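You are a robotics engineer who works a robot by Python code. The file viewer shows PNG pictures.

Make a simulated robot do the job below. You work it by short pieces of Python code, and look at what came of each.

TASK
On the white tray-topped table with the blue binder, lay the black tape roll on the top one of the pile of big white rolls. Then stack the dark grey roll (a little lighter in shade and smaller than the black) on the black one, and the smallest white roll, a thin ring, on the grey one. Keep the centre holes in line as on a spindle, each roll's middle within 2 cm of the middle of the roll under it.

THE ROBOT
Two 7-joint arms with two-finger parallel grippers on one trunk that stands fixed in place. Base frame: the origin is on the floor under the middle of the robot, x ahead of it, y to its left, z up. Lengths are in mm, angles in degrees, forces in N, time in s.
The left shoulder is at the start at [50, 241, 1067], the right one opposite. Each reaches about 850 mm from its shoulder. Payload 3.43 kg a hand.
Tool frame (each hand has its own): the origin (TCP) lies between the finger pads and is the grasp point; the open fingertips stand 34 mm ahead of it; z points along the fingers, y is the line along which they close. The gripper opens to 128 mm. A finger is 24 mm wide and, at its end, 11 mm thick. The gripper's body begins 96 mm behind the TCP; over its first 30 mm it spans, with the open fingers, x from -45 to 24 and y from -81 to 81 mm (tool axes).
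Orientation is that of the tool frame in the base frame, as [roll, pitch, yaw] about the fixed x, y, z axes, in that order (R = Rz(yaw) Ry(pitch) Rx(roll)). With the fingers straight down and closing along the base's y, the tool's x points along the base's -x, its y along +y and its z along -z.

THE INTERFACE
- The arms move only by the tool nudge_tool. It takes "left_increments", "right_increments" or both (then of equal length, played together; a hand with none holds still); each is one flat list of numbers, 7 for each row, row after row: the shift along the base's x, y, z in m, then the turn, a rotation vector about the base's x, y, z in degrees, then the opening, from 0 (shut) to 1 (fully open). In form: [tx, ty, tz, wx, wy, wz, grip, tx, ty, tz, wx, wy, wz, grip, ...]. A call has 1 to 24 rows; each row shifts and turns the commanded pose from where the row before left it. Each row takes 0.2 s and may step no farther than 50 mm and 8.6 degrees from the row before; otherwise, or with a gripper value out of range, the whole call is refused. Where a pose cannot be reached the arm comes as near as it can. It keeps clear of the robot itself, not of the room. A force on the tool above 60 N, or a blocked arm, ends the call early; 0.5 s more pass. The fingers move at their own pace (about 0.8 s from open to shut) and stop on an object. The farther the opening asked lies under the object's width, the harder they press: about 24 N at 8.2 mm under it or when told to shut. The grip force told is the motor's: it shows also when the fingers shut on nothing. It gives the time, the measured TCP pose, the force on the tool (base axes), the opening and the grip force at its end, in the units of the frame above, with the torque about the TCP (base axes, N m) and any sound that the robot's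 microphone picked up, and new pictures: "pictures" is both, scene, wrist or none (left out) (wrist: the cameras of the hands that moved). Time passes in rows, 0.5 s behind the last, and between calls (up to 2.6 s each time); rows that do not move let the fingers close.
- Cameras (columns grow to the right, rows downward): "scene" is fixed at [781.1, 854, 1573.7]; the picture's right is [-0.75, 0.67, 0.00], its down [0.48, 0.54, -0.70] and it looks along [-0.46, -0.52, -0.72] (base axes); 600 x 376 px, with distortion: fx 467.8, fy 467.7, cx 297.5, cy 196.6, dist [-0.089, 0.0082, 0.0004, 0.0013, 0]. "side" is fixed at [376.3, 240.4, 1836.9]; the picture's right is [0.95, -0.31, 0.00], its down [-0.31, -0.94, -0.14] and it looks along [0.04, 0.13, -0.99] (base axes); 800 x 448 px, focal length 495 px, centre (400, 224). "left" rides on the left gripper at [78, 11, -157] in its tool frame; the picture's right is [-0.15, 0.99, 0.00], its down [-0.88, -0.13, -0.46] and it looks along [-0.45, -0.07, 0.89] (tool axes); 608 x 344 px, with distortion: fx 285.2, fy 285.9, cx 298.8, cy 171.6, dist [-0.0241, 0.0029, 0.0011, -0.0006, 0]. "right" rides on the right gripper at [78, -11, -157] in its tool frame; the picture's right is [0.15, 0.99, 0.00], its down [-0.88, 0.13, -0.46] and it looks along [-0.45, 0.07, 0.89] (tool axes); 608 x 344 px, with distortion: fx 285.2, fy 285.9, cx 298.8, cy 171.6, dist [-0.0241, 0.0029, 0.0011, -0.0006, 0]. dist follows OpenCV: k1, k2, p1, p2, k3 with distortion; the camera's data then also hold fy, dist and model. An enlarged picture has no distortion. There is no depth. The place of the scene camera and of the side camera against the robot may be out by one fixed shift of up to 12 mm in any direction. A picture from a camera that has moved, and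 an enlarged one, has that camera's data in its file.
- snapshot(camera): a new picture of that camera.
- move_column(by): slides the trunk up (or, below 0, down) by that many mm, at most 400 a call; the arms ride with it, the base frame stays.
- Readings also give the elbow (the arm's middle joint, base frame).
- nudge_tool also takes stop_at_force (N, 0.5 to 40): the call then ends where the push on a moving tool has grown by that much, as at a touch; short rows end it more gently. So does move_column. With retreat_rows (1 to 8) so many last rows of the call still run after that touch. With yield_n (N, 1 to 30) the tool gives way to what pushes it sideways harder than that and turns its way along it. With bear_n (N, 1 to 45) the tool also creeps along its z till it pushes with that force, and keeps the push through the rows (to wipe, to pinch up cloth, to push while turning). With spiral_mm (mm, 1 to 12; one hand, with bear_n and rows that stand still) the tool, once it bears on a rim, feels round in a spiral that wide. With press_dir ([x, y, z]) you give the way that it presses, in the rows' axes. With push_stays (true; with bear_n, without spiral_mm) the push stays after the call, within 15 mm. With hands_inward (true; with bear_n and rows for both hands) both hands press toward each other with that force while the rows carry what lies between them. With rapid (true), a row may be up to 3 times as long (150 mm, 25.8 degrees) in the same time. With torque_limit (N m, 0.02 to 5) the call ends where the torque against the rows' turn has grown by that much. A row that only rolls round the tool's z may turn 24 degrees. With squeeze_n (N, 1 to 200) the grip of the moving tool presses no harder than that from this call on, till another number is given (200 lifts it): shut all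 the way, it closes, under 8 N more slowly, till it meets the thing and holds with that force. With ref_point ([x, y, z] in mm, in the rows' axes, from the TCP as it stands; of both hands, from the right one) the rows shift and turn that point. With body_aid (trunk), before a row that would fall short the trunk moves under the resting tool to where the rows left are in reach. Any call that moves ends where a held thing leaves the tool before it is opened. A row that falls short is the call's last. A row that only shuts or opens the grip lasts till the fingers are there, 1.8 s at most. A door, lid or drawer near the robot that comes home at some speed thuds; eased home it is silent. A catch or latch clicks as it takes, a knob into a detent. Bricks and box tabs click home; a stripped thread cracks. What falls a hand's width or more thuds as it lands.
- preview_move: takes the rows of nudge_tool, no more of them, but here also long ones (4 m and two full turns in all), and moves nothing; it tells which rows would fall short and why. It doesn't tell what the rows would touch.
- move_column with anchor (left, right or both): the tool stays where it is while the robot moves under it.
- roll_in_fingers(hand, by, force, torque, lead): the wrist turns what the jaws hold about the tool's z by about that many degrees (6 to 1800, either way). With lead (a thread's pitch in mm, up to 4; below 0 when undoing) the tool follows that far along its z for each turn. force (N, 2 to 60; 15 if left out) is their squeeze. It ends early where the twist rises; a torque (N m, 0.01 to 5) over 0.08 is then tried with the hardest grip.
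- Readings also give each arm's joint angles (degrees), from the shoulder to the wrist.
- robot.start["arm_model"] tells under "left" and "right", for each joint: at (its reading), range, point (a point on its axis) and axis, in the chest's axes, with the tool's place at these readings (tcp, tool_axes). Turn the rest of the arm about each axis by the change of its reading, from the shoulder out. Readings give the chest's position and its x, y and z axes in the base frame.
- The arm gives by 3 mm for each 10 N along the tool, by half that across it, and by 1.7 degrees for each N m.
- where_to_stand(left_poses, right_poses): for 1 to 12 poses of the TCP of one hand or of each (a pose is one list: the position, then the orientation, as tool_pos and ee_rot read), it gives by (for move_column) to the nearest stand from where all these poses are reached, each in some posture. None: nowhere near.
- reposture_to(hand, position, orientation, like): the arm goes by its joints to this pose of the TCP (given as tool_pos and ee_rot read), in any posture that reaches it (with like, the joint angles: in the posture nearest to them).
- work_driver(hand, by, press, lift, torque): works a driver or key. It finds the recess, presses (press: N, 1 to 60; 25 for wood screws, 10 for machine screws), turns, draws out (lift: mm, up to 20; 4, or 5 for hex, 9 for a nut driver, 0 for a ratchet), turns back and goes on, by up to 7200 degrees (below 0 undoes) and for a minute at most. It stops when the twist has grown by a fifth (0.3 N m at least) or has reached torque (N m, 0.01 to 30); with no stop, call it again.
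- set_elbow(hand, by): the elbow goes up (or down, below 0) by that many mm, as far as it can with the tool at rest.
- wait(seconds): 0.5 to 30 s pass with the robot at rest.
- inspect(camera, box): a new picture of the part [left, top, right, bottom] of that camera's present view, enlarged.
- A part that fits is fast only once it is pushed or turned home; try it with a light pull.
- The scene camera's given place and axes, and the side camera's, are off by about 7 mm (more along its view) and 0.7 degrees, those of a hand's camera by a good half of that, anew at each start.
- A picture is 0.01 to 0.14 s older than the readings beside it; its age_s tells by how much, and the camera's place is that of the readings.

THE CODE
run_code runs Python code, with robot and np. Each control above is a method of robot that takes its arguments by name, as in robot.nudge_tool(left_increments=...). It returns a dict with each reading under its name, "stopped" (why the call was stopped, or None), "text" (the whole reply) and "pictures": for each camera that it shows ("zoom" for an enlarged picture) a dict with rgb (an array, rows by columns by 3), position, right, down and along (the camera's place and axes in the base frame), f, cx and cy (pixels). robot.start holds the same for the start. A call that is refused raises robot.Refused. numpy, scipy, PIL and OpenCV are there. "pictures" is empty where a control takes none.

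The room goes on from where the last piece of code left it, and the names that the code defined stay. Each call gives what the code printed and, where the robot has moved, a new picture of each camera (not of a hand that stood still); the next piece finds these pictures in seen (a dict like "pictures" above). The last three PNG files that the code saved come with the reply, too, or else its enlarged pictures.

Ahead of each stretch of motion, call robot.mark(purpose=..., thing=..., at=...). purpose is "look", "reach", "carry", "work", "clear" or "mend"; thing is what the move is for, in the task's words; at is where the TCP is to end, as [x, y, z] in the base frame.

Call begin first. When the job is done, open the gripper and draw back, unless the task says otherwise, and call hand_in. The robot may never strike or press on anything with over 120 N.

Request:
begin()

```text
The code runs in /workdir/runs/start0.
t: 0.0
left_tool_pos: [258.0, 357.1, 1065.2]
left_ee_rot: [180.0, 0.2, -180.0]
left_force: [-0.7, -0.2, 0.2]
left_wrist_torque: [0.0, 0.0, -0.03]
left_opening: 128.1
left_grip_force: 0.0
left_joint angles: [22.6, 121.8, 10.9, 121.4, 134.6, -101.2, 32.7]
left_elbow: [4.2, 505.2, 1228.2]
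right_tool_pos: [369.8, 48.9, 1094.5]
right_ee_rot: [179.9, 0.0, 180.0]
right_force: [0.7, 0.4, -0.7]
right_wrist_torque: [-0.03, 0.01, -0.01]
right_opening: 127.8
right_grip_force: 0.0
right_joint angles: [126.1, 2.1, -85.5, 76.0, -55.6, 102.9, -100.5]
right_elbow: [300.3, -233.1, 1251.8]
trunk travel left (down, up): [-239.0, 162.0]
chest position: [-0.7, 0.6, 1066.7]
chest axes: [[1.0, 0.0, 0.0], [0.0, 1.0, 0.0], [0.0, 0.0, 1.0]]
at 0 s; pictures: scene, right, left, side
```

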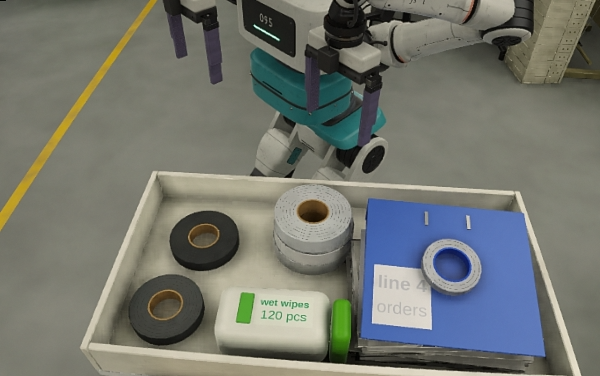

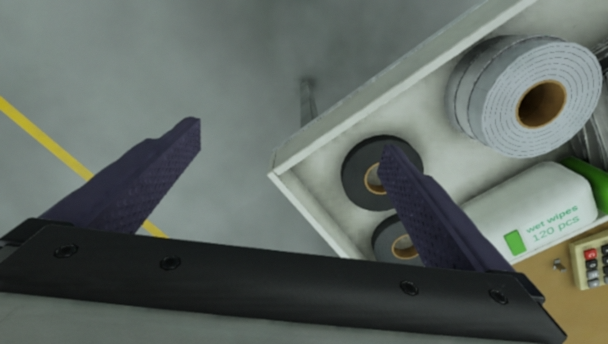

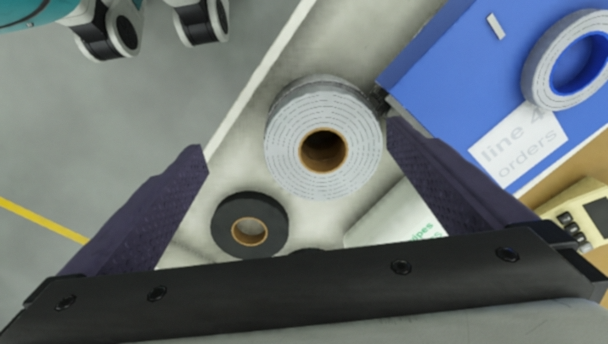

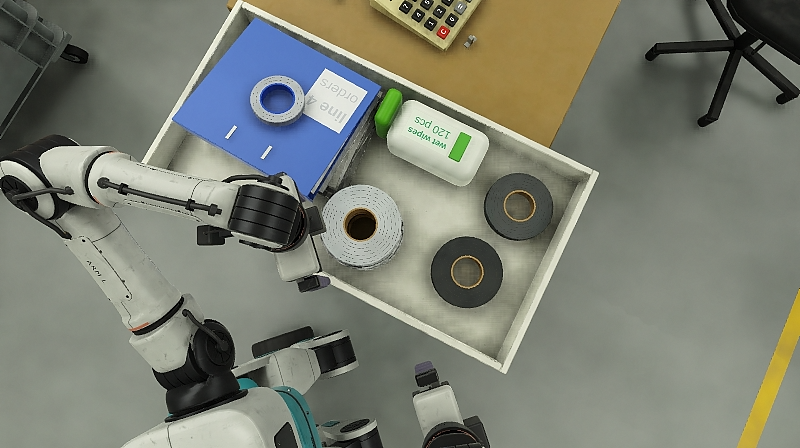

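```python
from PIL import Image
import cv2, json
S=robot.start
print(S.keys())
for k,v in S['pictures'].items():
    print(k,{a:(b if a!='rgb' else b.shape) for a,b in v.items()})
print(S['arm_model'])
Z={}
def zoom(cam,box,name):
    r=robot.inspect(camera=cam,box=box)
    p=r['pictures']['zoom']
    Z[name]=p
    Image.fromarray(p['rgb']).save(name+'.png')
    print(name,{a:(b if a!='rgb' else b.shape) for a,b in p.items()})
    return p
zoom('side',[410,160,580,320],'side_dark')
zoom('scene',[110,195,260,355],'scene_dark')
zoom('side',[230,55,430,285],'side_white')
```

```text
dict_keys(['stopped', 'text', 't', 'left_tool_pos', 'left_ee_rot', 'left_force', 'left_wrist_torque', 'left_opening', 'left_grip_force', 'left_joint angles', 'left_elbow', 'right_tool_pos', 'right_ee_rot', 'right_force', 'right_wrist_torque', 'right_opening', 'right_grip_force', 'right_joint angles', 'right_elbow', 'trunk travel left (down, up)', 'chest position', 'chest axes', 'pictures', 'arm_model'])
scene {'position': array([ 781.1,  854. , 1573.7]), 'right': array([-0.7454,  0.6667,  0.    ]), 'down': array([ 0.4786,  0.5351, -0.6961]), 'along': array([-0.4641, -0.5188, -0.718 ]), 'f': 467.8, 'cx': 297.5, 'cy': 196.6, 'fy': 467.7, 'dist': array([-0.089 ,  0.0082,  0.0004,  0.0013,  0.    ]), 'model': 'radial', 'age_s': 0.033, 'rgb': (376, 600, 3)}
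right {'position': array([ 290.5,   37.7, 1251.1]), 'right': array([-1.461e-01,  9.893e-01,  6.000e-04]), 'down': array([0.8813, 0.13  , 0.4542]), 'along': array([ 0.4492,  0.0669, -0.8909]), 'f': 285.2, 'cx': 298.8, 'cy': 171.6, 'fy': 285.9, 'dist': array([-0.0241,  0.0029,  0.0011, -0.0006,  0.    ]), 'model': 'radial', 'age_s': 0.047, 'rgb': (344, 608, 3)}
left {'position': array([ 179.7,  367.9, 1221.9]), 'right': array([ 1.442e-01,  9.895e-01, -7.000e-04]), 'down': array([ 0.8799, -0.1279,  0.4575]), 'along': array([ 0.4527, -0.0667, -0.8892]), 'f': 285.2, 'cx': 298.8, 'cy': 171.6, 'fy': 285.9, 'dist': array([-0.0241,  0.0029,  0.0011, -0.0006,  0.    ]), 'model': 'radial', 'age_s': 0.05, 'rgb': (344, 608, 3)}
side {'position': array([ 376.3,  240.4, 1836.9]), 'right': array([ 0.9513, -0.3084,  0.    ]), 'down': array([-0.3055, -0.9425, -0.1357]), 'along': array([ 0.0418,  0.1291, -0.9907]), 'f': 494.9, 'cx': 400.0, 'cy': 224.0, 'age_s': 0.033, 'rgb': (448, 800, 3)}
{'left': {'at': [22.62, 121.84, 10.9, 121.4, 134.64, -101.15, 32.67], 'range': [[-66.0, 170.0], [-23.0, 147.0], [-147.0, 147.0], [2.0, 144.0], [-164.0, 164.0], [-115.0, 115.0], [-172.0, 172.0]], 'point': [[50.0, 176.7, 0.0], [50.0, 241.1, 0.0], [31.1, 320.2, 45.3], [4.0, 502.5, 161.5], [88.7, 465.3, 194.0], [257.3, 357.7, 233.8], [257.4, 357.6, 178.8]], 'axis': [[0.0, -1.0, 0.0], [0.9231, 0.0, 0.3846], [0.2029, -0.8496, -0.4869], [0.4954, 0.518, -0.6974], [-0.8266, 0.5278, -0.1952], [-0.538, -0.8429, -0.0008], [-0.002, 0.0004, 1.0]], 'slides': [False, False, False, False, False, False, False], 'tcp': [257.8, 357.6, -2.2], 'tool_axes': [[-1.0, -0.0022, -0.002], [-0.0022, 1.0, -0.0004], [0.002, -0.0004, -1.0]]}, 'right': {'at': [126.09, 2.06, -85.46, 76.01, -55.59, 102.93, -100.51], 'range': [[-66.0, 170.0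], [-23.0, 147.0], [-147.0, 147.0], [2.0, 144.0], [-164.0, 164.0], [-115.0, 115.0], [-172.0, 172.0]], 'point': [[50.0, -176.8, 0.0], [50.0, -241.2, 0.0], [125.1, -244.5, 54.7], [300.0, -232.4, 184.2], [332.8, -145.9, 216.8], [369.1, 49.5, 262.7], [369.2, 49.6, 207.7]], 'axis': [[0.0, -1.0, 0.0], [0.5891, 0.0, -0.8081], [0.8075, -0.0359, 0.5887], [-0.5895, -0.0792, 0.8039], [0.178, 0.958, 0.2249], [-0.9832, 0.1827, -0.0001], [0.0003, 0.0011, -1.0]], 'slides': [False, False, False, False, False, False, False], 'tcp': [369.2, 49.8, 26.7], 'tool_axes': [[-1.0, 0.0004, -0.0003], [0.0004, 1.0, 0.0011], [0.0003, 0.0011, -1.0]]}}
side_dark {'position': array([ 376.3,  240.4, 1836.9]), 'right': array([ 0.9513, -0.3084,  0.    ]), 'down': array([-0.3055, -0.9425, -0.1357]), 'along': array([ 0.0418,  0.1291, -0.9907]), 'f': 1385.8, 'cx': 134.0, 'cy': 179.2, 'age_s': 0.033, 'rgb': (448, 800, 3)}
scene_dark {'position': array([ 781.1,  854. , 1573.7]), 'right': array([-0.7454,  0.6667,  0.    ]), 'down': array([ 0.4786,  0.5351, -0.6961]), 'along': array([-0.4641, -0.5188, -0.718 ]), 'f': 1072.6, 'cx': 563.8, 'cy': 3.7, 'age_s': 0.033, 'rgb': (377, 600, 3)}
side_white {'position': array([ 376.3,  240.4, 1836.9]), 'right': array([ 0.9513, -0.3084,  0.    ]), 'down': array([-0.3055, -0.9425, -0.1357]), 'along': array([ 0.0418,  0.1291, -0.9907]), 'f': 964.0, 'cx': 536.3, 'cy': 329.2, 'age_s': 0.033, 'rgb': (448, 800, 3)}
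at 0 s; pictures: side_dark.png, scene_dark.png, side_white.png
```

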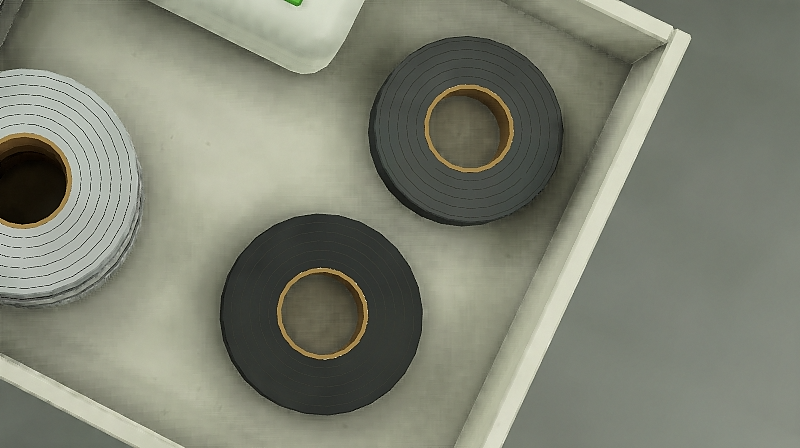

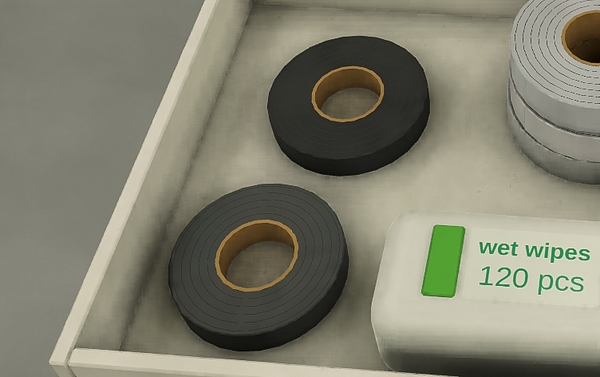

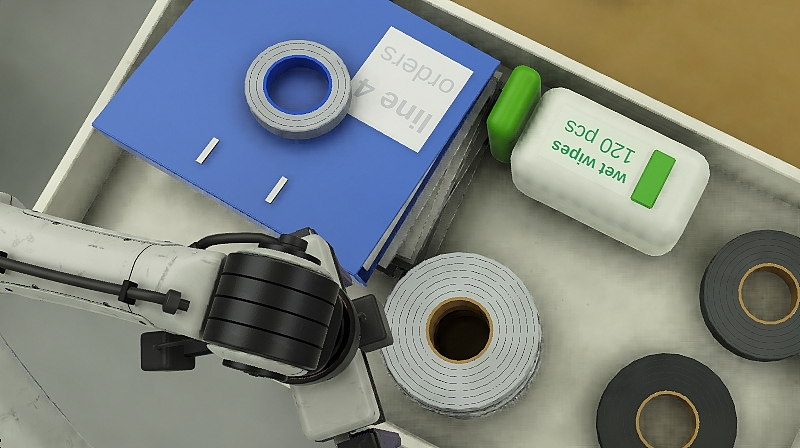

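```python
zoom('scene',[255,175,375,285],'sc_pile')
zoom('scene',[405,225,500,305],'sc_ring')
zoom('side',[240,65,320,135],'si_ring')
```

```text
sc_pile {'position': array([ 781.1,  854. , 1573.7]), 'right': array([-0.7454,  0.6667,  0.    ]), 'down': array([ 0.4786,  0.5351, -0.6961]), 'along': array([-0.4641, -0.5188, -0.718 ]), 'f': 1594.2, 'cx': 240.1, 'cy': 73.6, 'age_s': 0.033, 'rgb': (377, 600, 3)}
sc_ring {'position': array([ 781.1,  854. , 1573.7]), 'right': array([-0.7454,  0.6667,  0.    ]), 'down': array([ 0.4786,  0.5351, -0.6961]), 'along': array([-0.4641, -0.5188, -0.718 ]), 'f': 2144.0, 'cx': -420.7, 'cy': -130.8, 'age_s': 0.033, 'rgb': (377, 600, 3)}
si_ring {'position': array([ 376.3,  240.4, 1836.9]), 'right': array([ 0.9513, -0.3084,  0.    ]), 'down': array([-0.3055, -0.9425, -0.1357]), 'along': array([ 0.0418,  0.1291, -0.9907]), 'f': 3167.5, 'cx': 1168.0, 'cy': 1017.6, 'age_s': 0.033, 'rgb': (448, 800, 3)}
at 0 s; pictures: sc_pile.png, sc_ring.png, si_ring.png
```

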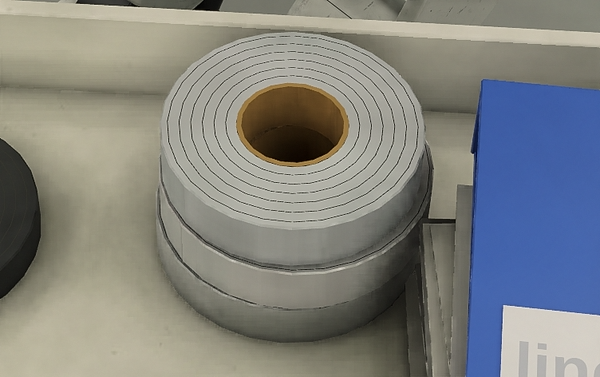

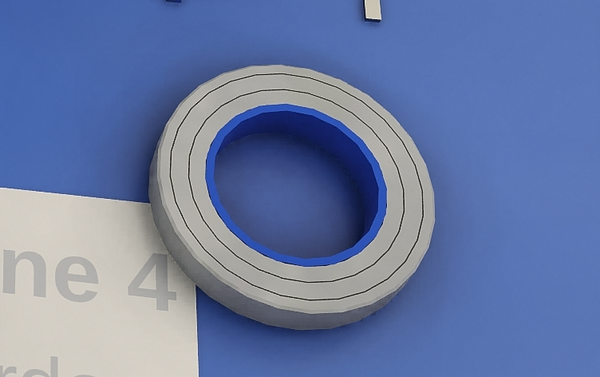

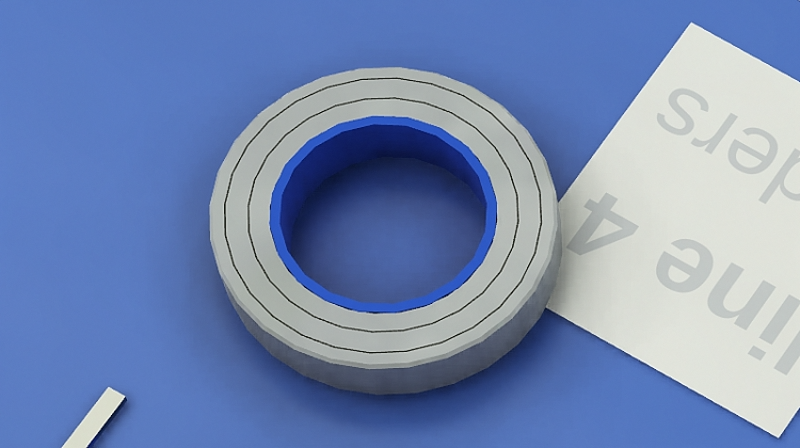

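```python
zoom('left',[200,60,400,270],'l_pile')
zoom('left',[490,0,608,125],'l_ring')
zoom('right',[330,20,608,270],'r_all')
```

```text
l_pile {'position': array([ 179.7,  367.9, 1221.9]), 'right': array([ 1.442e-01,  9.895e-01, -7.000e-04]), 'down': array([ 0.8799, -0.1279,  0.4575]), 'along': array([ 0.4527, -0.0667, -0.8892]), 'f': 467.4, 'cx': 301.7, 'cy': 183.9, 'age_s': 0.05, 'rgb': (346, 608, 3)}
l_ring {'position': array([ 179.7,  367.9, 1221.9]), 'right': array([ 1.442e-01,  9.895e-01, -7.000e-04]), 'down': array([ 0.8799, -0.1279,  0.4575]), 'along': array([ 0.4527, -0.0667, -0.8892]), 'f': 754.3, 'cx': -247.1, 'cy': 470.4, 'age_s': 0.05, 'rgb': (346, 608, 3)}
r_all {'position': array([ 290.5,   37.7, 1251.1]), 'right': array([-1.461e-01,  9.893e-01,  6.000e-04]), 'down': array([0.8813, 0.13  , 0.4542]), 'along': array([ 0.4492,  0.0669, -0.8909]), 'f': 382.8, 'cx': 174.1, 'cy': 210.5, 'age_s': 0.047, 'rgb': (346, 608, 3)}
at 0 s; pictures: l_pile.png, l_ring.png, r_all.png
```

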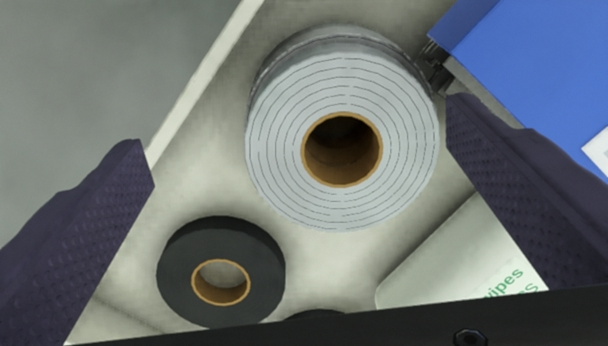

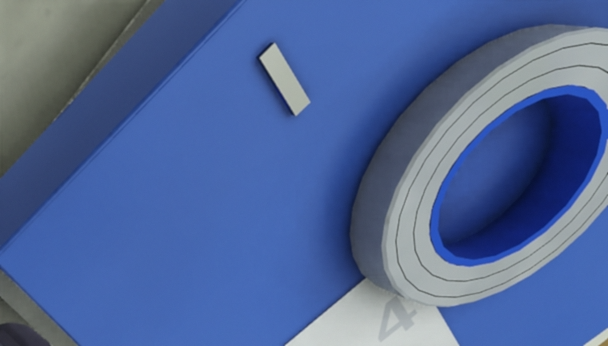

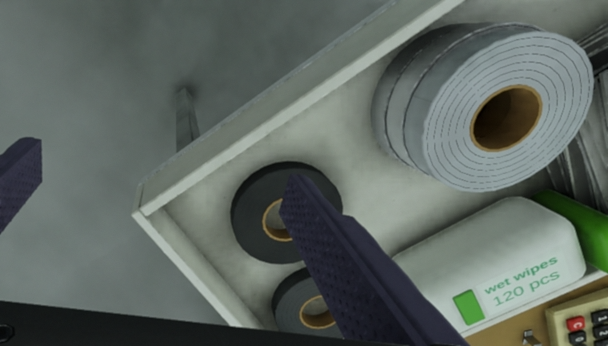

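```python
def ray(p,uv):
    u,v=uv
    if 'dist' in p:
        K=np.array([[p['f'],0,p['cx']],[0,p['fy'],p['cy']],[0,0,1]])
        x,y=cv2.undistortPoints(np.array([[[u,v]]],float),K,np.array(p['dist'],float))[0,0]
    else:
        x=(u-p['cx'])/p['f'];y=(v-p['cy'])/p['f']
    d=x*np.array(p['right'])+y*np.array(p['down'])+np.array(p['along'])
    return np.array(p['position'],float),d/np.linalg.norm(d)
def tri(obs):
    A=np.zeros((3,3));b=np.zeros(3);R=[]
    for p,uv in obs:
        o,d=ray(p,uv);M=np.eye(3)-np.outer(d,d);A+=M;b+=M@o;R.append((o,M))
    x=np.linalg.solve(A,b)
    return x.round(1),[(M@(o-x)).round(1) for o,M in R]
def onz(p,uv,z):
    o,d=ray(p,uv);return o+d*(z-o[2])/d[2]
def proj(p,X):
    X=np.atleast_2d(X)-np.array(p['position']);c=np.stack([X@np.array(p[k]) for k in('right','down','along')],1)
    if 'dist' in p:
        K=np.array([[p['f'],0,p['cx']],[0,p['fy'],p['cy']],[0,0,1]])
        return cv2.projectPoints(c,np.zeros(3),np.zeros(3),K,np.array(p['dist'],float))[0][:,0]
    return np.stack([p['cx']+p['f']*c[:,0]/c[:,2],p['cy']+p['f']*c[:,1]/c[:,2]],1)
print('pile',tri([(Z['side_white'],(459.5,330)),(Z['sc_pile'],(293,125)),(Z['l_pile'],(342,150)),(Z['r_all'],(506,118))]))
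print('pile hand',tri([(Z['l_pile'],(342,150)),(Z['r_all'],(506,118))]))
print('pile fixed',tri([(Z['side_white'],(459.5,330)),(Z['sc_pile'],(293,125))]))
print('black',tri([(Z['side_dark'],(323,314)),(Z['scene_dark'],(348,94)),(Z['l_pile'],(220.5,282))]))
print('black fixed',tri([(Z['side_dark'],(323,314)),(Z['scene_dark'],(348,94))]))
print('grey',tri([(Z['side_dark'],(469.5,128.5)),(Z['scene_dark'],(257,256))]))
print('ring',tri([(Z['si_ring'],(384,214.5)),(Z['sc_ring'],(296,185)),(Z['l_ring'],(522,176))]))
print('ring fixed',tri([(Z['si_ring'],(384,214.5)),(Z['sc_ring'],(296,185))]))
```

```text
pile (array([334.7, 387.4, 862.4]), [array([8. , 3.4, 0.2]), array([-7.9,  6.6,  0.8]), array([ 1.3, -8.6,  0.3]), array([-1.4, -1.3, -1.3])])
pile hand (array([332.6, 378.4, 869.8]), [array([0.3, 0.1, 0.1]), array([-0.3, -0.1, -0.1])])
pile fixed (array([337.1, 394.2, 869.4]), [array([ 5.8, -4.3, -0.9]), array([-5.8,  4.3,  0.9])])
black (array([512.9, 233.5, 792.5]), [array([10.7,  2. ,  1.5]), array([-8.2,  7. , -2.6]), array([-2.5, -9. ,  1.1])])
black fixed (array([515. , 240.6, 797.7]), [array([ 7.9, -5. ,  1.1]), array([-7.9,  5. , -1.1])])
grey (array([666.6, 337.7, 801.4]), [array([ 6.9, -4. ,  1.6]), array([-6.9,  4. , -1.6])])
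ring (array([258.2, 674.6, 898.3]), [array([4.1, 1.8, 0.4]), array([-4. ,  1.5,  2.7]), array([-0.1, -3.3, -3.1])])
ring fixed (array([260.9, 675.6, 905.7]), [array([ 2.1, -1.9, -1.2]), array([-2.1,  1.9,  1.2])])
at 0 s; pictures: none, as the robot has not moved
```

```python
from scipy.spatial.transform import Rotation as Rot
def toolT(r,h):
    return np.array(r[h+'_tool_pos'],float),Rot.from_euler('xyz',r[h+'_ee_rot'],degrees=True).as_matrix()
def tips(r,h):
    p,R=toolT(r,h);o=r[h+'_opening']/2
    return np.array([p+R@np.array([x,s*(o+t),34]) for s in(-1,1) for x,t in((-12,0),(12,0),(12,11),(-12,11))])
def draw(p,pts,name,col=(255,0,0),scale=1):
    im=np.ascontiguousarray(p['rgb'].copy())
    if scale!=1: im=cv2.resize(im,None,fx=scale,fy=scale,interpolation=cv2.INTER_CUBIC)
    for u,v in proj(p,pts):
        if abs(u)<5000 and abs(v)<5000: cv2.circle(im,(int(round((u+.5)*scale-.5)),int(round((v+.5)*scale-.5))),1,col,-1)
    Image.fromarray(im).save(name+'.png')
T=np.vstack([tips(S,'left'),tips(S,'right')])
for cam,box,n in (('scene',[285,80,395,155],'sc_lf'),('scene',[155,30,245,90],'sc_rf'),('side',[285,260,455,390],'si_f')):
    p=zoom(cam,box,n);draw(p,T,n)
```

```text
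sc_lf {'position': array([ 781.1,  854. , 1573.7]), 'right': array([-0.7454,  0.6667,  0.    ]), 'down': array([ 0.4786,  0.5351, -0.6961]), 'along': array([-0.4641, -0.5188, -0.718 ]), 'f': 2315.6, 'cx': 87.8, 'cy': 582.7, 'age_s': 0.033, 'rgb': (377, 600, 3)}
sc_rf {'position': array([ 781.1,  854. , 1573.7]), 'right': array([-0.7454,  0.6667,  0.    ]), 'down': array([ 0.4786,  0.5351, -0.6961]), 'along': array([-0.4641, -0.5188, -0.718 ]), 'f': 2799.5, 'cx': 894.1, 'cy': 1018.8, 'age_s': 0.033, 'rgb': (377, 600, 3)}
si_f {'position': array([ 376.3,  240.4, 1836.9]), 'right': array([ 0.9513, -0.3084,  0.    ]), 'down': array([-0.3055, -0.9425, -0.1357]), 'along': array([ 0.0418,  0.1291, -0.9907]), 'f': 1705.6, 'cx': 503.4, 'cy': -124.1, 'age_s': 0.033, 'rgb': (448, 800, 3)}
at 0 s; pictures: sc_lf.png, sc_rf.png, si_f.png
```

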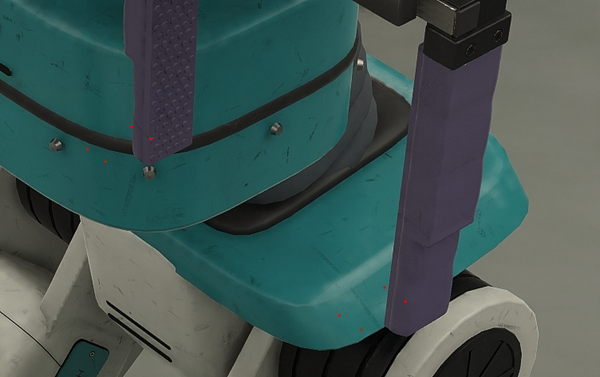

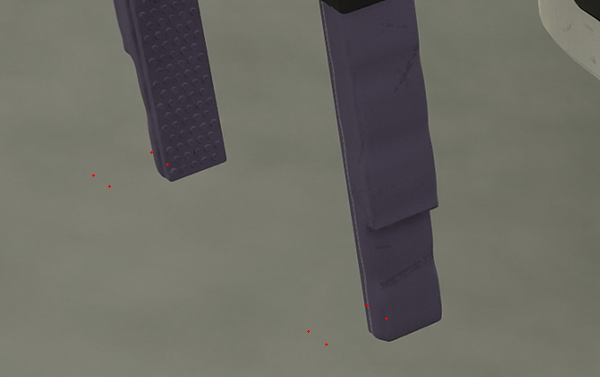

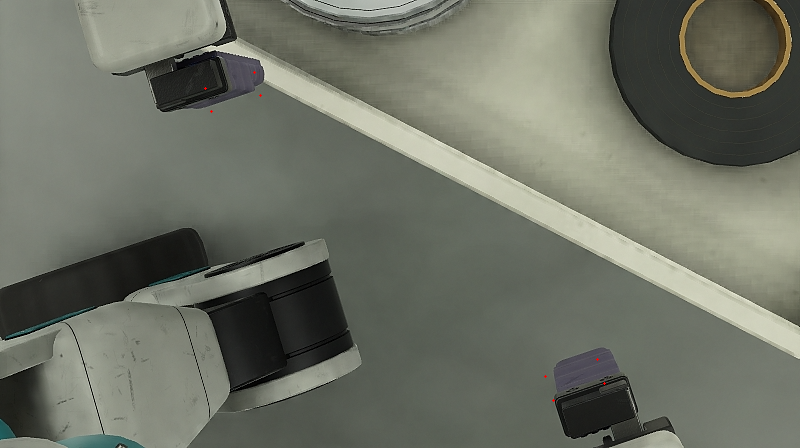

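```python
for cam,box,n in (('left',[170,90,420,200],'l_f'),('right',[160,90,420,200],'r_f')):
    p=zoom(cam,box,n);draw(p,T,n,scale=2)
p=zoom('side',[395,350,460,395],'si_rf');draw(p,T,'si_rf')
```

```text
l_f {'position': array([ 179.7,  367.9, 1221.9]), 'right': array([ 1.442e-01,  9.895e-01, -7.000e-04]), 'down': array([ 0.8799, -0.1279,  0.4575]), 'along': array([ 0.4527, -0.0667, -0.8892]), 'f': 688.6, 'cx': 312.9, 'cy': 237.5, 'age_s': 0.05, 'rgb': (346, 608, 3)}
r_f {'position': array([ 290.5,   37.7, 1251.1]), 'right': array([-1.461e-01,  9.893e-01,  6.000e-04]), 'down': array([0.8813, 0.13  , 0.4542]), 'along': array([ 0.4492,  0.0669, -0.8909]), 'f': 661.8, 'cx': 324.5, 'cy': 235.0, 'age_s': 0.047, 'rgb': (346, 608, 3)}
si_rf {'position': array([ 376.3,  240.4, 1836.9]), 'right': array([ 0.9513, -0.3084,  0.    ]), 'down': array([-0.3055, -0.9425, -0.1357]), 'along': array([ 0.0418,  0.1291, -0.9907]), 'f': 4927.2, 'cx': 126.2, 'cy': -1254.4, 'age_s': 0.033, 'rgb': (448, 800, 3)}
at 0 s; pictures: l_f.png, r_f.png, si_rf.png
```

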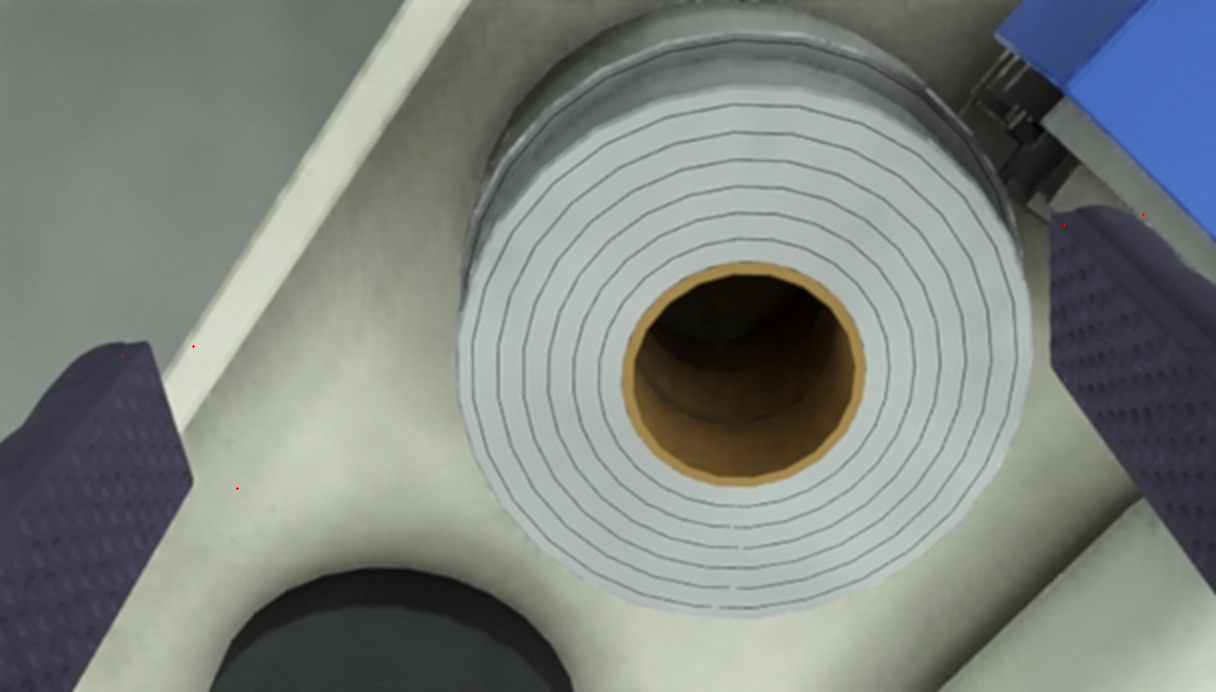

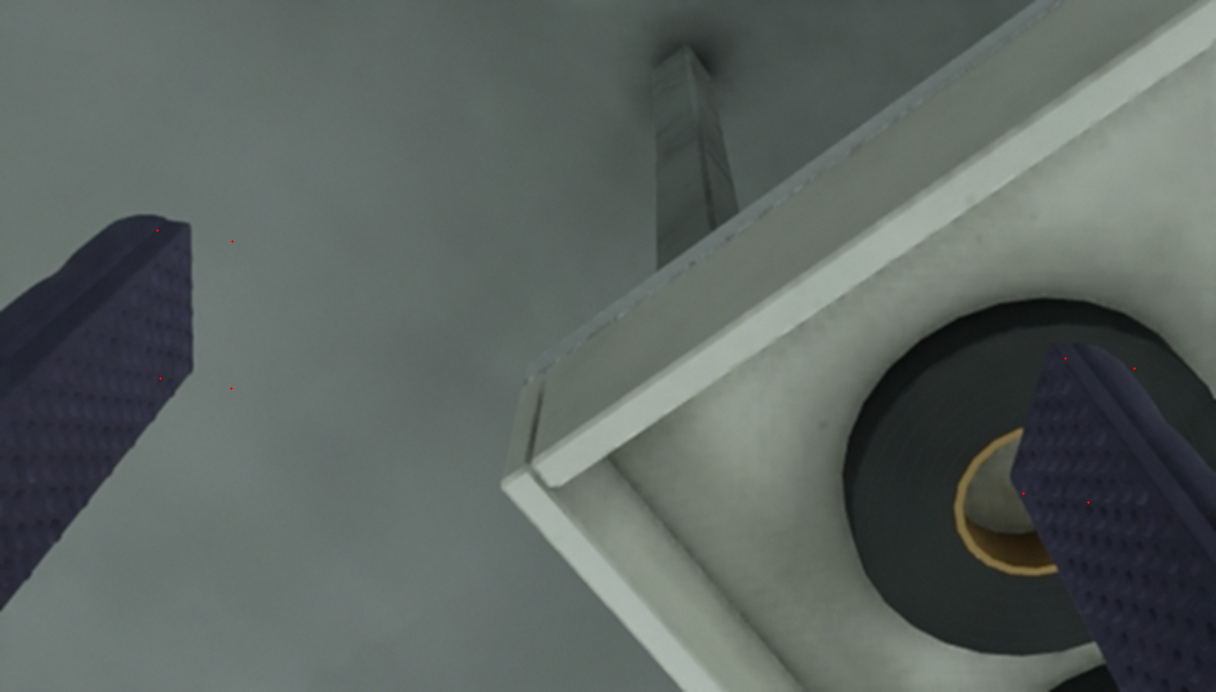

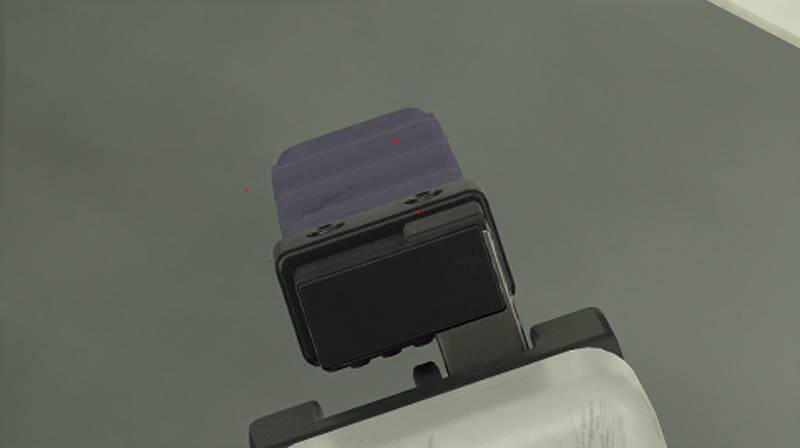

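```python
from scipy.optimize import least_squares
CAMS=['scene','side','left','right']
def corr(p,d):
    q=dict(p);B=np.stack([p['right'],p['down'],p['along']],1)
    q['position']=np.array(p['position'])+B@d[:3]
    B2=B@Rot.from_rotvec(np.radians(d[3:6])).as_matrix()
    q['right'],q['down'],q['along']=B2.T
    return q
def h2(uv): return ((uv[0]+.5)/2-.5,(uv[1]+.5)/2-.5)
# finger observations: cam, pic, reading, hand, side, x, outer, uv, sigma px
FO=[('scene','sc_rf',S,'right',-1,-12,0,(170,181),4),('scene','sc_rf',S,'right',-1,12,0,(226,161),4),('scene','sc_rf',S,'right',1,-12,0,(369,332),4),
('scene','sc_lf',S,'left',-1,-12,0,(149,164),4),('scene','sc_lf',S,'left',-1,12,0,(191,146),4),('scene','sc_lf',S,'left',1,-12,0,(386,327),4),
('left','l_f',S,'left',-1,12,0,h2((148,342)),1.5),('left','l_f',S,'left',-1,-12,0,h2((192,483)),1.5),('left','l_f',S,'left',1,12,0,h2((1050,213)),1.5),('left','l_f',S,'left',1,-12,0,h2((1052,365)),1.5),
('right','r_f',S,'right',-1,12,0,h2((190,223)),1.5),('right','r_f',S,'right',-1,-12,0,h2((193,371)),1.5),('right','r_f',S,'right',1,12,0,h2((1052,344)),1.5),('right','r_f',S,'right',1,-12,0,h2((1010,478)),1.5),
('side','si_rf',S,'right',1,0,11,(351,124),10),('side','si_f',S,'left',-1,-12,5.5,(263,72),4)]
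Z['scene0']=S['pictures']['scene'];Z['side0']=S['pictures']['side'];Z['left0']=S['pictures']['left'];Z['right0']=S['pictures']['right']
PO={'pile':[('side','side_white',(459.5,330),1),('scene','sc_pile',(293,125),1.5),('left','l_f',h2((744,373)),1),('right','r_all',(506,118),1)],
'black':[('side','side_dark',(323,314),1),('scene','scene_dark',(348,94),1),('left','l_pile',(220.5,282),1)],
'grey':[('side','side_dark',(469.5,128.5),1),('scene','scene_dark',(257,256),1)],
'ring':[('side','si_ring',(384,214.5),3),('scene','sc_ring',(296,185),2),('left','l_ring',(520,176),6)],
'bc':[('left','l_f',h2((1066,92)),2),('scene','sc_pile',(482,80),2),('side','side_white',(368,279),3)],
'tc':[('right','r_f',h2((502,486)),1.5),('side','side0',(505,373),1.5),('scene','scene0',(154,171),1.5)],
'tc2':[('side','side_dark',(691,35),2),('scene','scene_dark',(50,361),2)],
'lab1':[('side','si_ring',(691,22),3),('scene','scene0',(432,330),1),('left','left0',(567,139),1.5)],
'lab3':[('side','si_ring',(779,438),3),('scene','scene0',(374,264),1),('left','left0',(467,150),1.5)],
}
def bundle():
    names=list(PO)
    x0=np.concatenate([np.zeros(25)]+[tri([(Z[o[1]],o[2]) for o in PO[n]])[0] for n in names])
    def res(x):
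        D={c:x[6*i:6*i+6] for i,c in enumerate(CAMS)};r=[]
        for c in CAMS:
            r+=list(D[c]/(np.array([8,8,10,.6,.6,.6]) if c in('scene','side') else np.array([3,3,4,.35,.35,.35])))
        r.append(x[24]/1.5)
        for c,pn,rd,h,s,fx,t,uv,sg in FO:
            p,R=toolT(rd,h);X=p+R@np.array([fx,s*(rd[h+'_opening']/2+x[24]+t),34])
            r+=list((proj(corr(Z[pn],D[c]),X)[0]-uv)/sg)
        for i,n in enumerate(names):
            for c,pn,uv,sg in PO[n]:
                r+=list((proj(corr(Z[pn],D[c]),x[25+3*i:28+3*i])[0]-uv)/sg)
        return np.array(r)
    s=least_squares(res,x0,loss='soft_l1')
    sd=np.sqrt(np.diag(np.linalg.inv(s.jac.T@s.jac)))
    D={c:s.x[6*i:6*i+6] for i,c in enumerate(CAMS)}
    P={n:s.x[25+3*i:28+3*i] for i,n in enumerate(names)}
    for c in CAMS: print(c,D[c].round(2))
    print('gap',s.x[24],'rms',np.sqrt((s.fun**2).mean()),'max',abs(s.fun).max(),abs(s.fun).argmax())
    for i,n in enumerate(names): print(n,P[n].round(1),sd[25+3*i:28+3*i].round(1))
    return D,P
D,P=bundle()
```

```text
scene [-4.75 -2.22 -2.42 -0.01 -0.63 -0.98]
side [-1.77  2.29  7.1  -0.35 -0.15  0.2 ]
left [ 2.68  0.71  3.51 -0.08  0.43  0.18]
right [ 4.83  1.83  2.37 -0.11 -0.22  0.07]
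gap 1.264879526427883 rms 0.6047788711266714 max 3.920513238582828 85
pile [336.5 383.7 865.7] [1.  1.  1.7]
black [516.5 229.5 787. ] [1.5 1.6 2.3]
grey [668.9 327.7 785.9] [1.9 1.8 2.6]
ring [259.2 664.3 905.4] [1.6 1.9 2.4]
bc [259.8 458.7 912.3] [1.1 1.1 2. ]
tc [516.4  21.7 834.8] [2.3 1.6 4.2]
tc2 [833.6 338.4 833.5] [2.5 2.4 3.7]
lab1 [365.8 712.8 866.8] [1.8 2.3 3. ]
lab3 [352.4 565.1 888.4] [1.5 1.7 2.6]
at 0 s; pictures: none, as the robot has not moved
```

```python
def C(n,c): return corr(Z[n],D[c])
def circ(c,r,n=(0,0,1),N=48):
    n=np.array(n,float);n/=np.linalg.norm(n);a=np.cross([0,1,0],n);a/=np.linalg.norm(a);b=np.cross(n,a)
    t=np.linspace(0,2*np.pi,N,endpoint=False)
    return np.array(c)+r*(np.outer(np.cos(t),a)+np.outer(np.sin(t),b))
def rad(n,c,name,uvs):
    return [round(float(np.linalg.norm(onz(C(n,c),uv,P[name][2])-P[name])),1) for uv in uvs]
print('black',rad('side_dark','side','black',[(423,314),(323,214),(369,314),(277,314),(364,314),(282,314)]),rad('scene_dark','scene','black',[(267,104),(430,88),(355,36)]))
print('grey',rad('side_dark','side','grey',[(564,128),(469,36),(515,128),(424,128)]),rad('scene_dark','scene','grey',[(168,268),(347,240),(270,183)]))
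print('pile',rad('sc_pile','scene','pile',[(161,130),(425,130),(293,32),(293,229),(237,125),(349,125)]))
# ring plane
def fitc(obs,c0,r0):
    def res(x):
        n=np.array([x[3],x[4],1]);n/=np.linalg.norm(n);r=[]
        for p,k,uvs in obs:
            for uv in uvs:
                o,d=ray(p,uv);X=o+d*((x[:3]-o)@n)/(d@n);r.append(np.linalg.norm(X-x[:3])-x[5+k])
        return r
    s=least_squares(res,list(c0)+[0,0]+list(r0));return s.x.round(3),np.round(s.fun,1)
def contour(p,mask):
    cs,_=cv2.findContours(mask.astype(np.uint8),cv2.RETR_LIST,cv2.CHAIN_APPROX_NONE);return sorted(cs,key=cv2.contourArea)[::-1]
obs=[]
for n,c,ctr in(('si_ring','side',(384,214)),('sc_ring','scene',(296,185))):
    im=Z[n]['rgb'].astype(int);m=(im[...,2]-im[...,0])>30
    cs=[k for k in contour(Z[n],m) if cv2.pointPolygonTest(k,ctr,False)>0]
    k=cs[-1];print(cv2.fitEllipse(k));obs.append((C(n,c),0,k[::25,0]))
obs+=[(C('si_ring','side'),1,[(210,215),(384,67),(557,205),(384,368)]),(C('sc_ring','scene'),1,[(280,65),(435,205),(157,170),(320,313)])]
obs+=[(C('l_ring','left'),0,[(430,228),(470,266),(566,86),(484,130),(556,215)]),(C('l_ring','left'),1,[(383,250),(440,306),(580,26)])]
print(fitc(obs,P['ring'],[34,53]))
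print('tray corner',tri([(C('side0','side'),(240,1)),(C('scene0','scene'),(585,390))]))
print('binder corners',tri([(C('side_white','side'),(93,124)),(C('scene0','scene'),(523,213))]),tri([(C('side_white','side'),(501,62)),(C('scene0','scene'),(361,338))]),tri([(C('side0','side'),(256,17)),(C('scene0','scene'),(546,357))]))
pts=np.vstack([circ(P['black'],74),circ(P['black']-[0,0,26],74),circ(P['grey'],72),circ(P['grey']-[0,0,26],72)])
draw(C('scene_dark','scene'),pts,'o1',scale=2)
```

```text
black [74.8, 75.2, 34.4, 34.5, 30.7, 30.7] [75.0, 77.7, 74.1]
grey [72.1, 72.1, 34.7, 34.6] [72.1, 74.7, 73.1]
pile [80.1, 78.8, 79.9, 79.9, 34.4, 33.1]
((382.7951965332031, 213.9195556640625), (197.95062255859375, 228.27359008789062), 86.88292694091797)
((295.75714111328125, 184.70394897460938), (154.02804565429688, 189.15098571777344), 118.46036529541016)
(array([2.59434e+02, 6.64090e+02, 9.06423e+02, 1.52000e-01, 1.30000e-01,
       3.39110e+01, 5.19900e+01]), array([ 0.8,  0.5,  0.6,  0.5,  0.4,  0.4,  0.6,  0.7,  0.3,  0.2,  0.1,
       -0. ,  0.2, -0.4, -0.4, -0.5, -0.5, -0.5, -0.1, -0.2, -0.1,  0.1,
        0.2,  0.4,  0.6,  0.1,  0.1,  0.3,  0.3,  0.3,  0.3, -0.1,  0. ,
       -0. , -0.3, -0.1, -0.3, -0.3, -0.4, -0.5, -0.2, -0.2, -0. , -0.2,
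       -0.1, -0.3, -0.7, -0.2,  0.4, -1.2, -0.5,  0.3,  0.2,  0. ,  1. ,
       -1.1, -1. , -1.7,  0.7,  0.5,  0.8]))
tray corner (array([230.9, 948.3, 815.4]), [array([ 1.2, -1.3, -1.1]), array([-1.2,  1.3,  1.1])])
binder corners (array([ 57. , 684.5, 913.6]), [array([-0.3,  0.3,  0.3]), array([ 0.3, -0.3, -0.3])]) (array([463.4, 642.5, 860.4]), [array([ 0.4, -0.3, -0.1]), array([-0.4,  0.3,  0.1])]) (array([260.1, 870. , 861.6]), [array([ 0.6, -0.6, -0.5]), array([-0.6,  0.6,  0.5])])
at 0 s; pictures: o1.png
```

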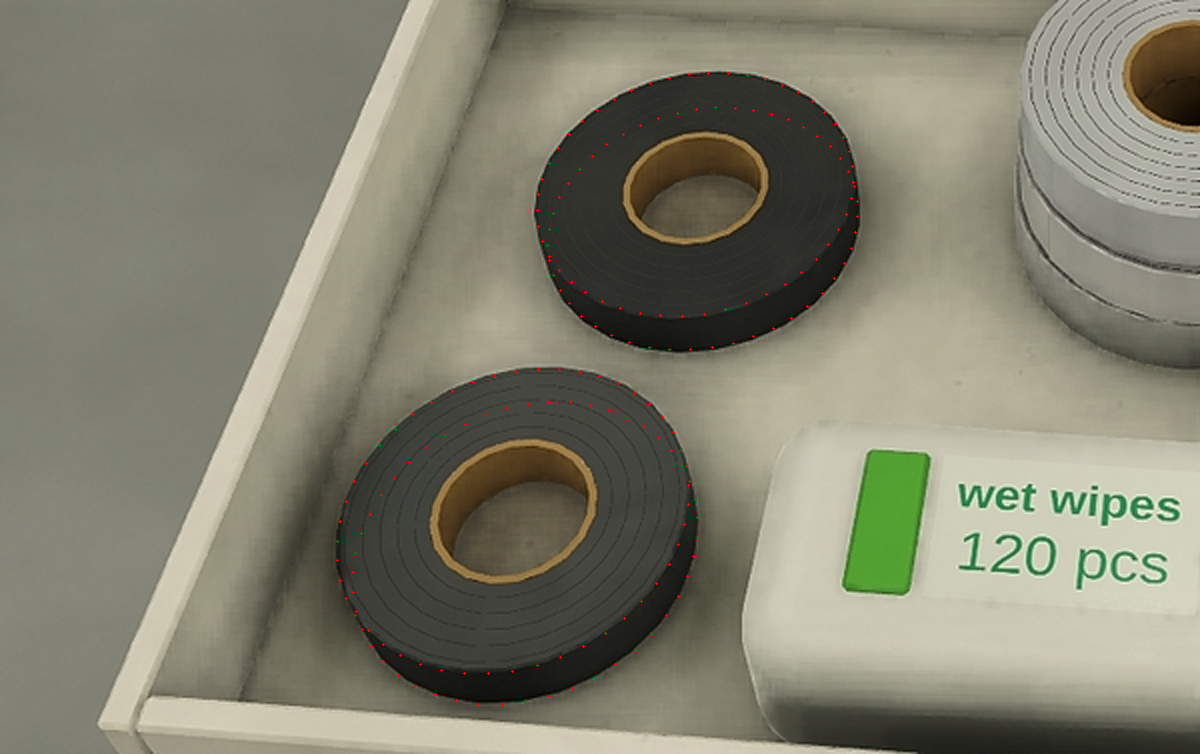

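```python
print('wipes',[onz(C('side_dark','side'),uv,800).round() for uv in((310,73),(335,55),(365,0),(150,0))])
R0=np.diag([-1.,1,-1])
def Ryaw(a): return Rot.from_euler('z',a,degrees=True).as_matrix()@R0
last=S
def plan(way,Rend,g0,g1,n=None,start=None,vmax=38,gspan=(0,1),rspan=(0,1),rnd=40):
    """rounded polyline with ease in/out"""
    p0,Ra=start if start is not None else toolT(last,'left')
    W=[np.array(p0,float)]+[np.array(w,float) for w in way]
    pts=[W[0]]
    for i in range(1,len(W)-1):
        a,b,c=W[i-1],W[i],W[i+1];la,lc=np.linalg.norm(a-b),np.linalg.norm(c-b)
        A=b+(a-b)*min(rnd/la,.5 if i>1 else .7);B=b+(c-b)*min(rnd/lc,.5 if i<len(W)-2 else .7)
        pts+=[(1-t)**2*A+2*t*(1-t)*b+t*t*B for t in np.linspace(0,1,15)]
    pts=np.array(pts+[W[-1]]);s=np.r_[0,np.cumsum(np.linalg.norm(np.diff(pts,axis=0),axis=1))]
    rv=Rot.from_matrix(Rend@Ra.T).as_rotvec(degrees=True)
    if n is None: n=int(min(24,max(3,np.ceil(max(s[-1]/vmax,np.linalg.norm(rv)/7/(rspan[1]-rspan[0]))*np.pi/2))))
    u=(1-np.cos(np.linspace(0,np.pi,n+1)))/2
    Q=np.stack([np.interp(u*s[-1],s,pts[:,k]) for k in range(3)],1)
    ur=np.clip((u-rspan[0])/(rspan[1]-rspan[0]),0,1);ug=np.clip((u-gspan[0])/(gspan[1]-gspan[0]),0,1)
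    rows=[list((Q[i+1]-Q[i])/1000)+list(rv*(ur[i+1]-ur[i]))+[g0+(g1-g0)*ug[i+1]] for i in range(n)]
    return [float(x) for r in rows for x in r]
def go(rows,**k):
    global last
    last=robot.nudge_tool(left_increments=rows,**k)
    print({a:last[a] for a in last if a in('stopped','t','left_tool_pos','left_ee_rot','left_force','left_wrist_torque','left_opening','left_grip_force','left_joint angles','left_elbow','chest position') or 'sound' in a or 'mean' in a})
    return last
def longrows(poses):
    p,R=toolT(last,'left');rows=[]
    for q,Rq in poses:
        rows+=list((np.array(q)-p)/1000)+list(Rot.from_matrix(Rq@R.T).as_rotvec(degrees=True))+[.6];p,R=np.array(q),Rq
    return [float(x) for x in rows]
Rb=Ryaw(-20);Rg=Ryaw(-65)
nr=np.array([.1436,.1233,1]);nr/=np.linalg.norm(nr)
ax=np.cross([0,0,1],nr);Rr=Rot.from_rotvec(ax/np.linalg.norm(ax)*np.arccos(nr[2])).as_matrix()@Ryaw(-50)
gb=P['black']+Rb[:,1]*53+[0,0,13];gg=P['grey']-Rg[:,1]*51.5+[0,0,14]
poses=[(gb+[0,0,60],Rb),(gb,Rb),(gb+[0,0,130],Rb),(P['pile']+Rb[:,1]*53+[0,0,70],Rb),(P['pile']+Rb[:,1]*53+[0,0,39],Rb),(gg+[0,0,100],Rg),(gg,Rg),(gg+[-20,0,150],Rg),(P['pile']-Rg[:,1]*51.5+[0,0,95],Rg),(P['pile']-Rg[:,1]*51.5+[0,0,65],Rg),(P['ring']+nr*80,Rr),(P['ring']+nr*20,Rr),(P['pile']+[0,0,120],Ryaw(-50)),(P['pile']+[0,0,90],Ryaw(-50))]
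print(robot.preview_move(left_increments=longrows(poses))['text'])
```

```text
wipes [array([565., 404., 800.]), array([587., 411., 800.]), array([623., 445., 800.]), array([468., 496., 800.])]
left hand would fall short: row 6, 7, 8, 11, 12, 13 (row 6: joint 1, 2 at its end (1 is at the shoulder); short by 35.0 mm and 5.0 degrees; another posture of the arm reaches the last pose; with body_aid the robot looks for a place from which the rows are in reach)
at 0 s; pictures: scene, side
```

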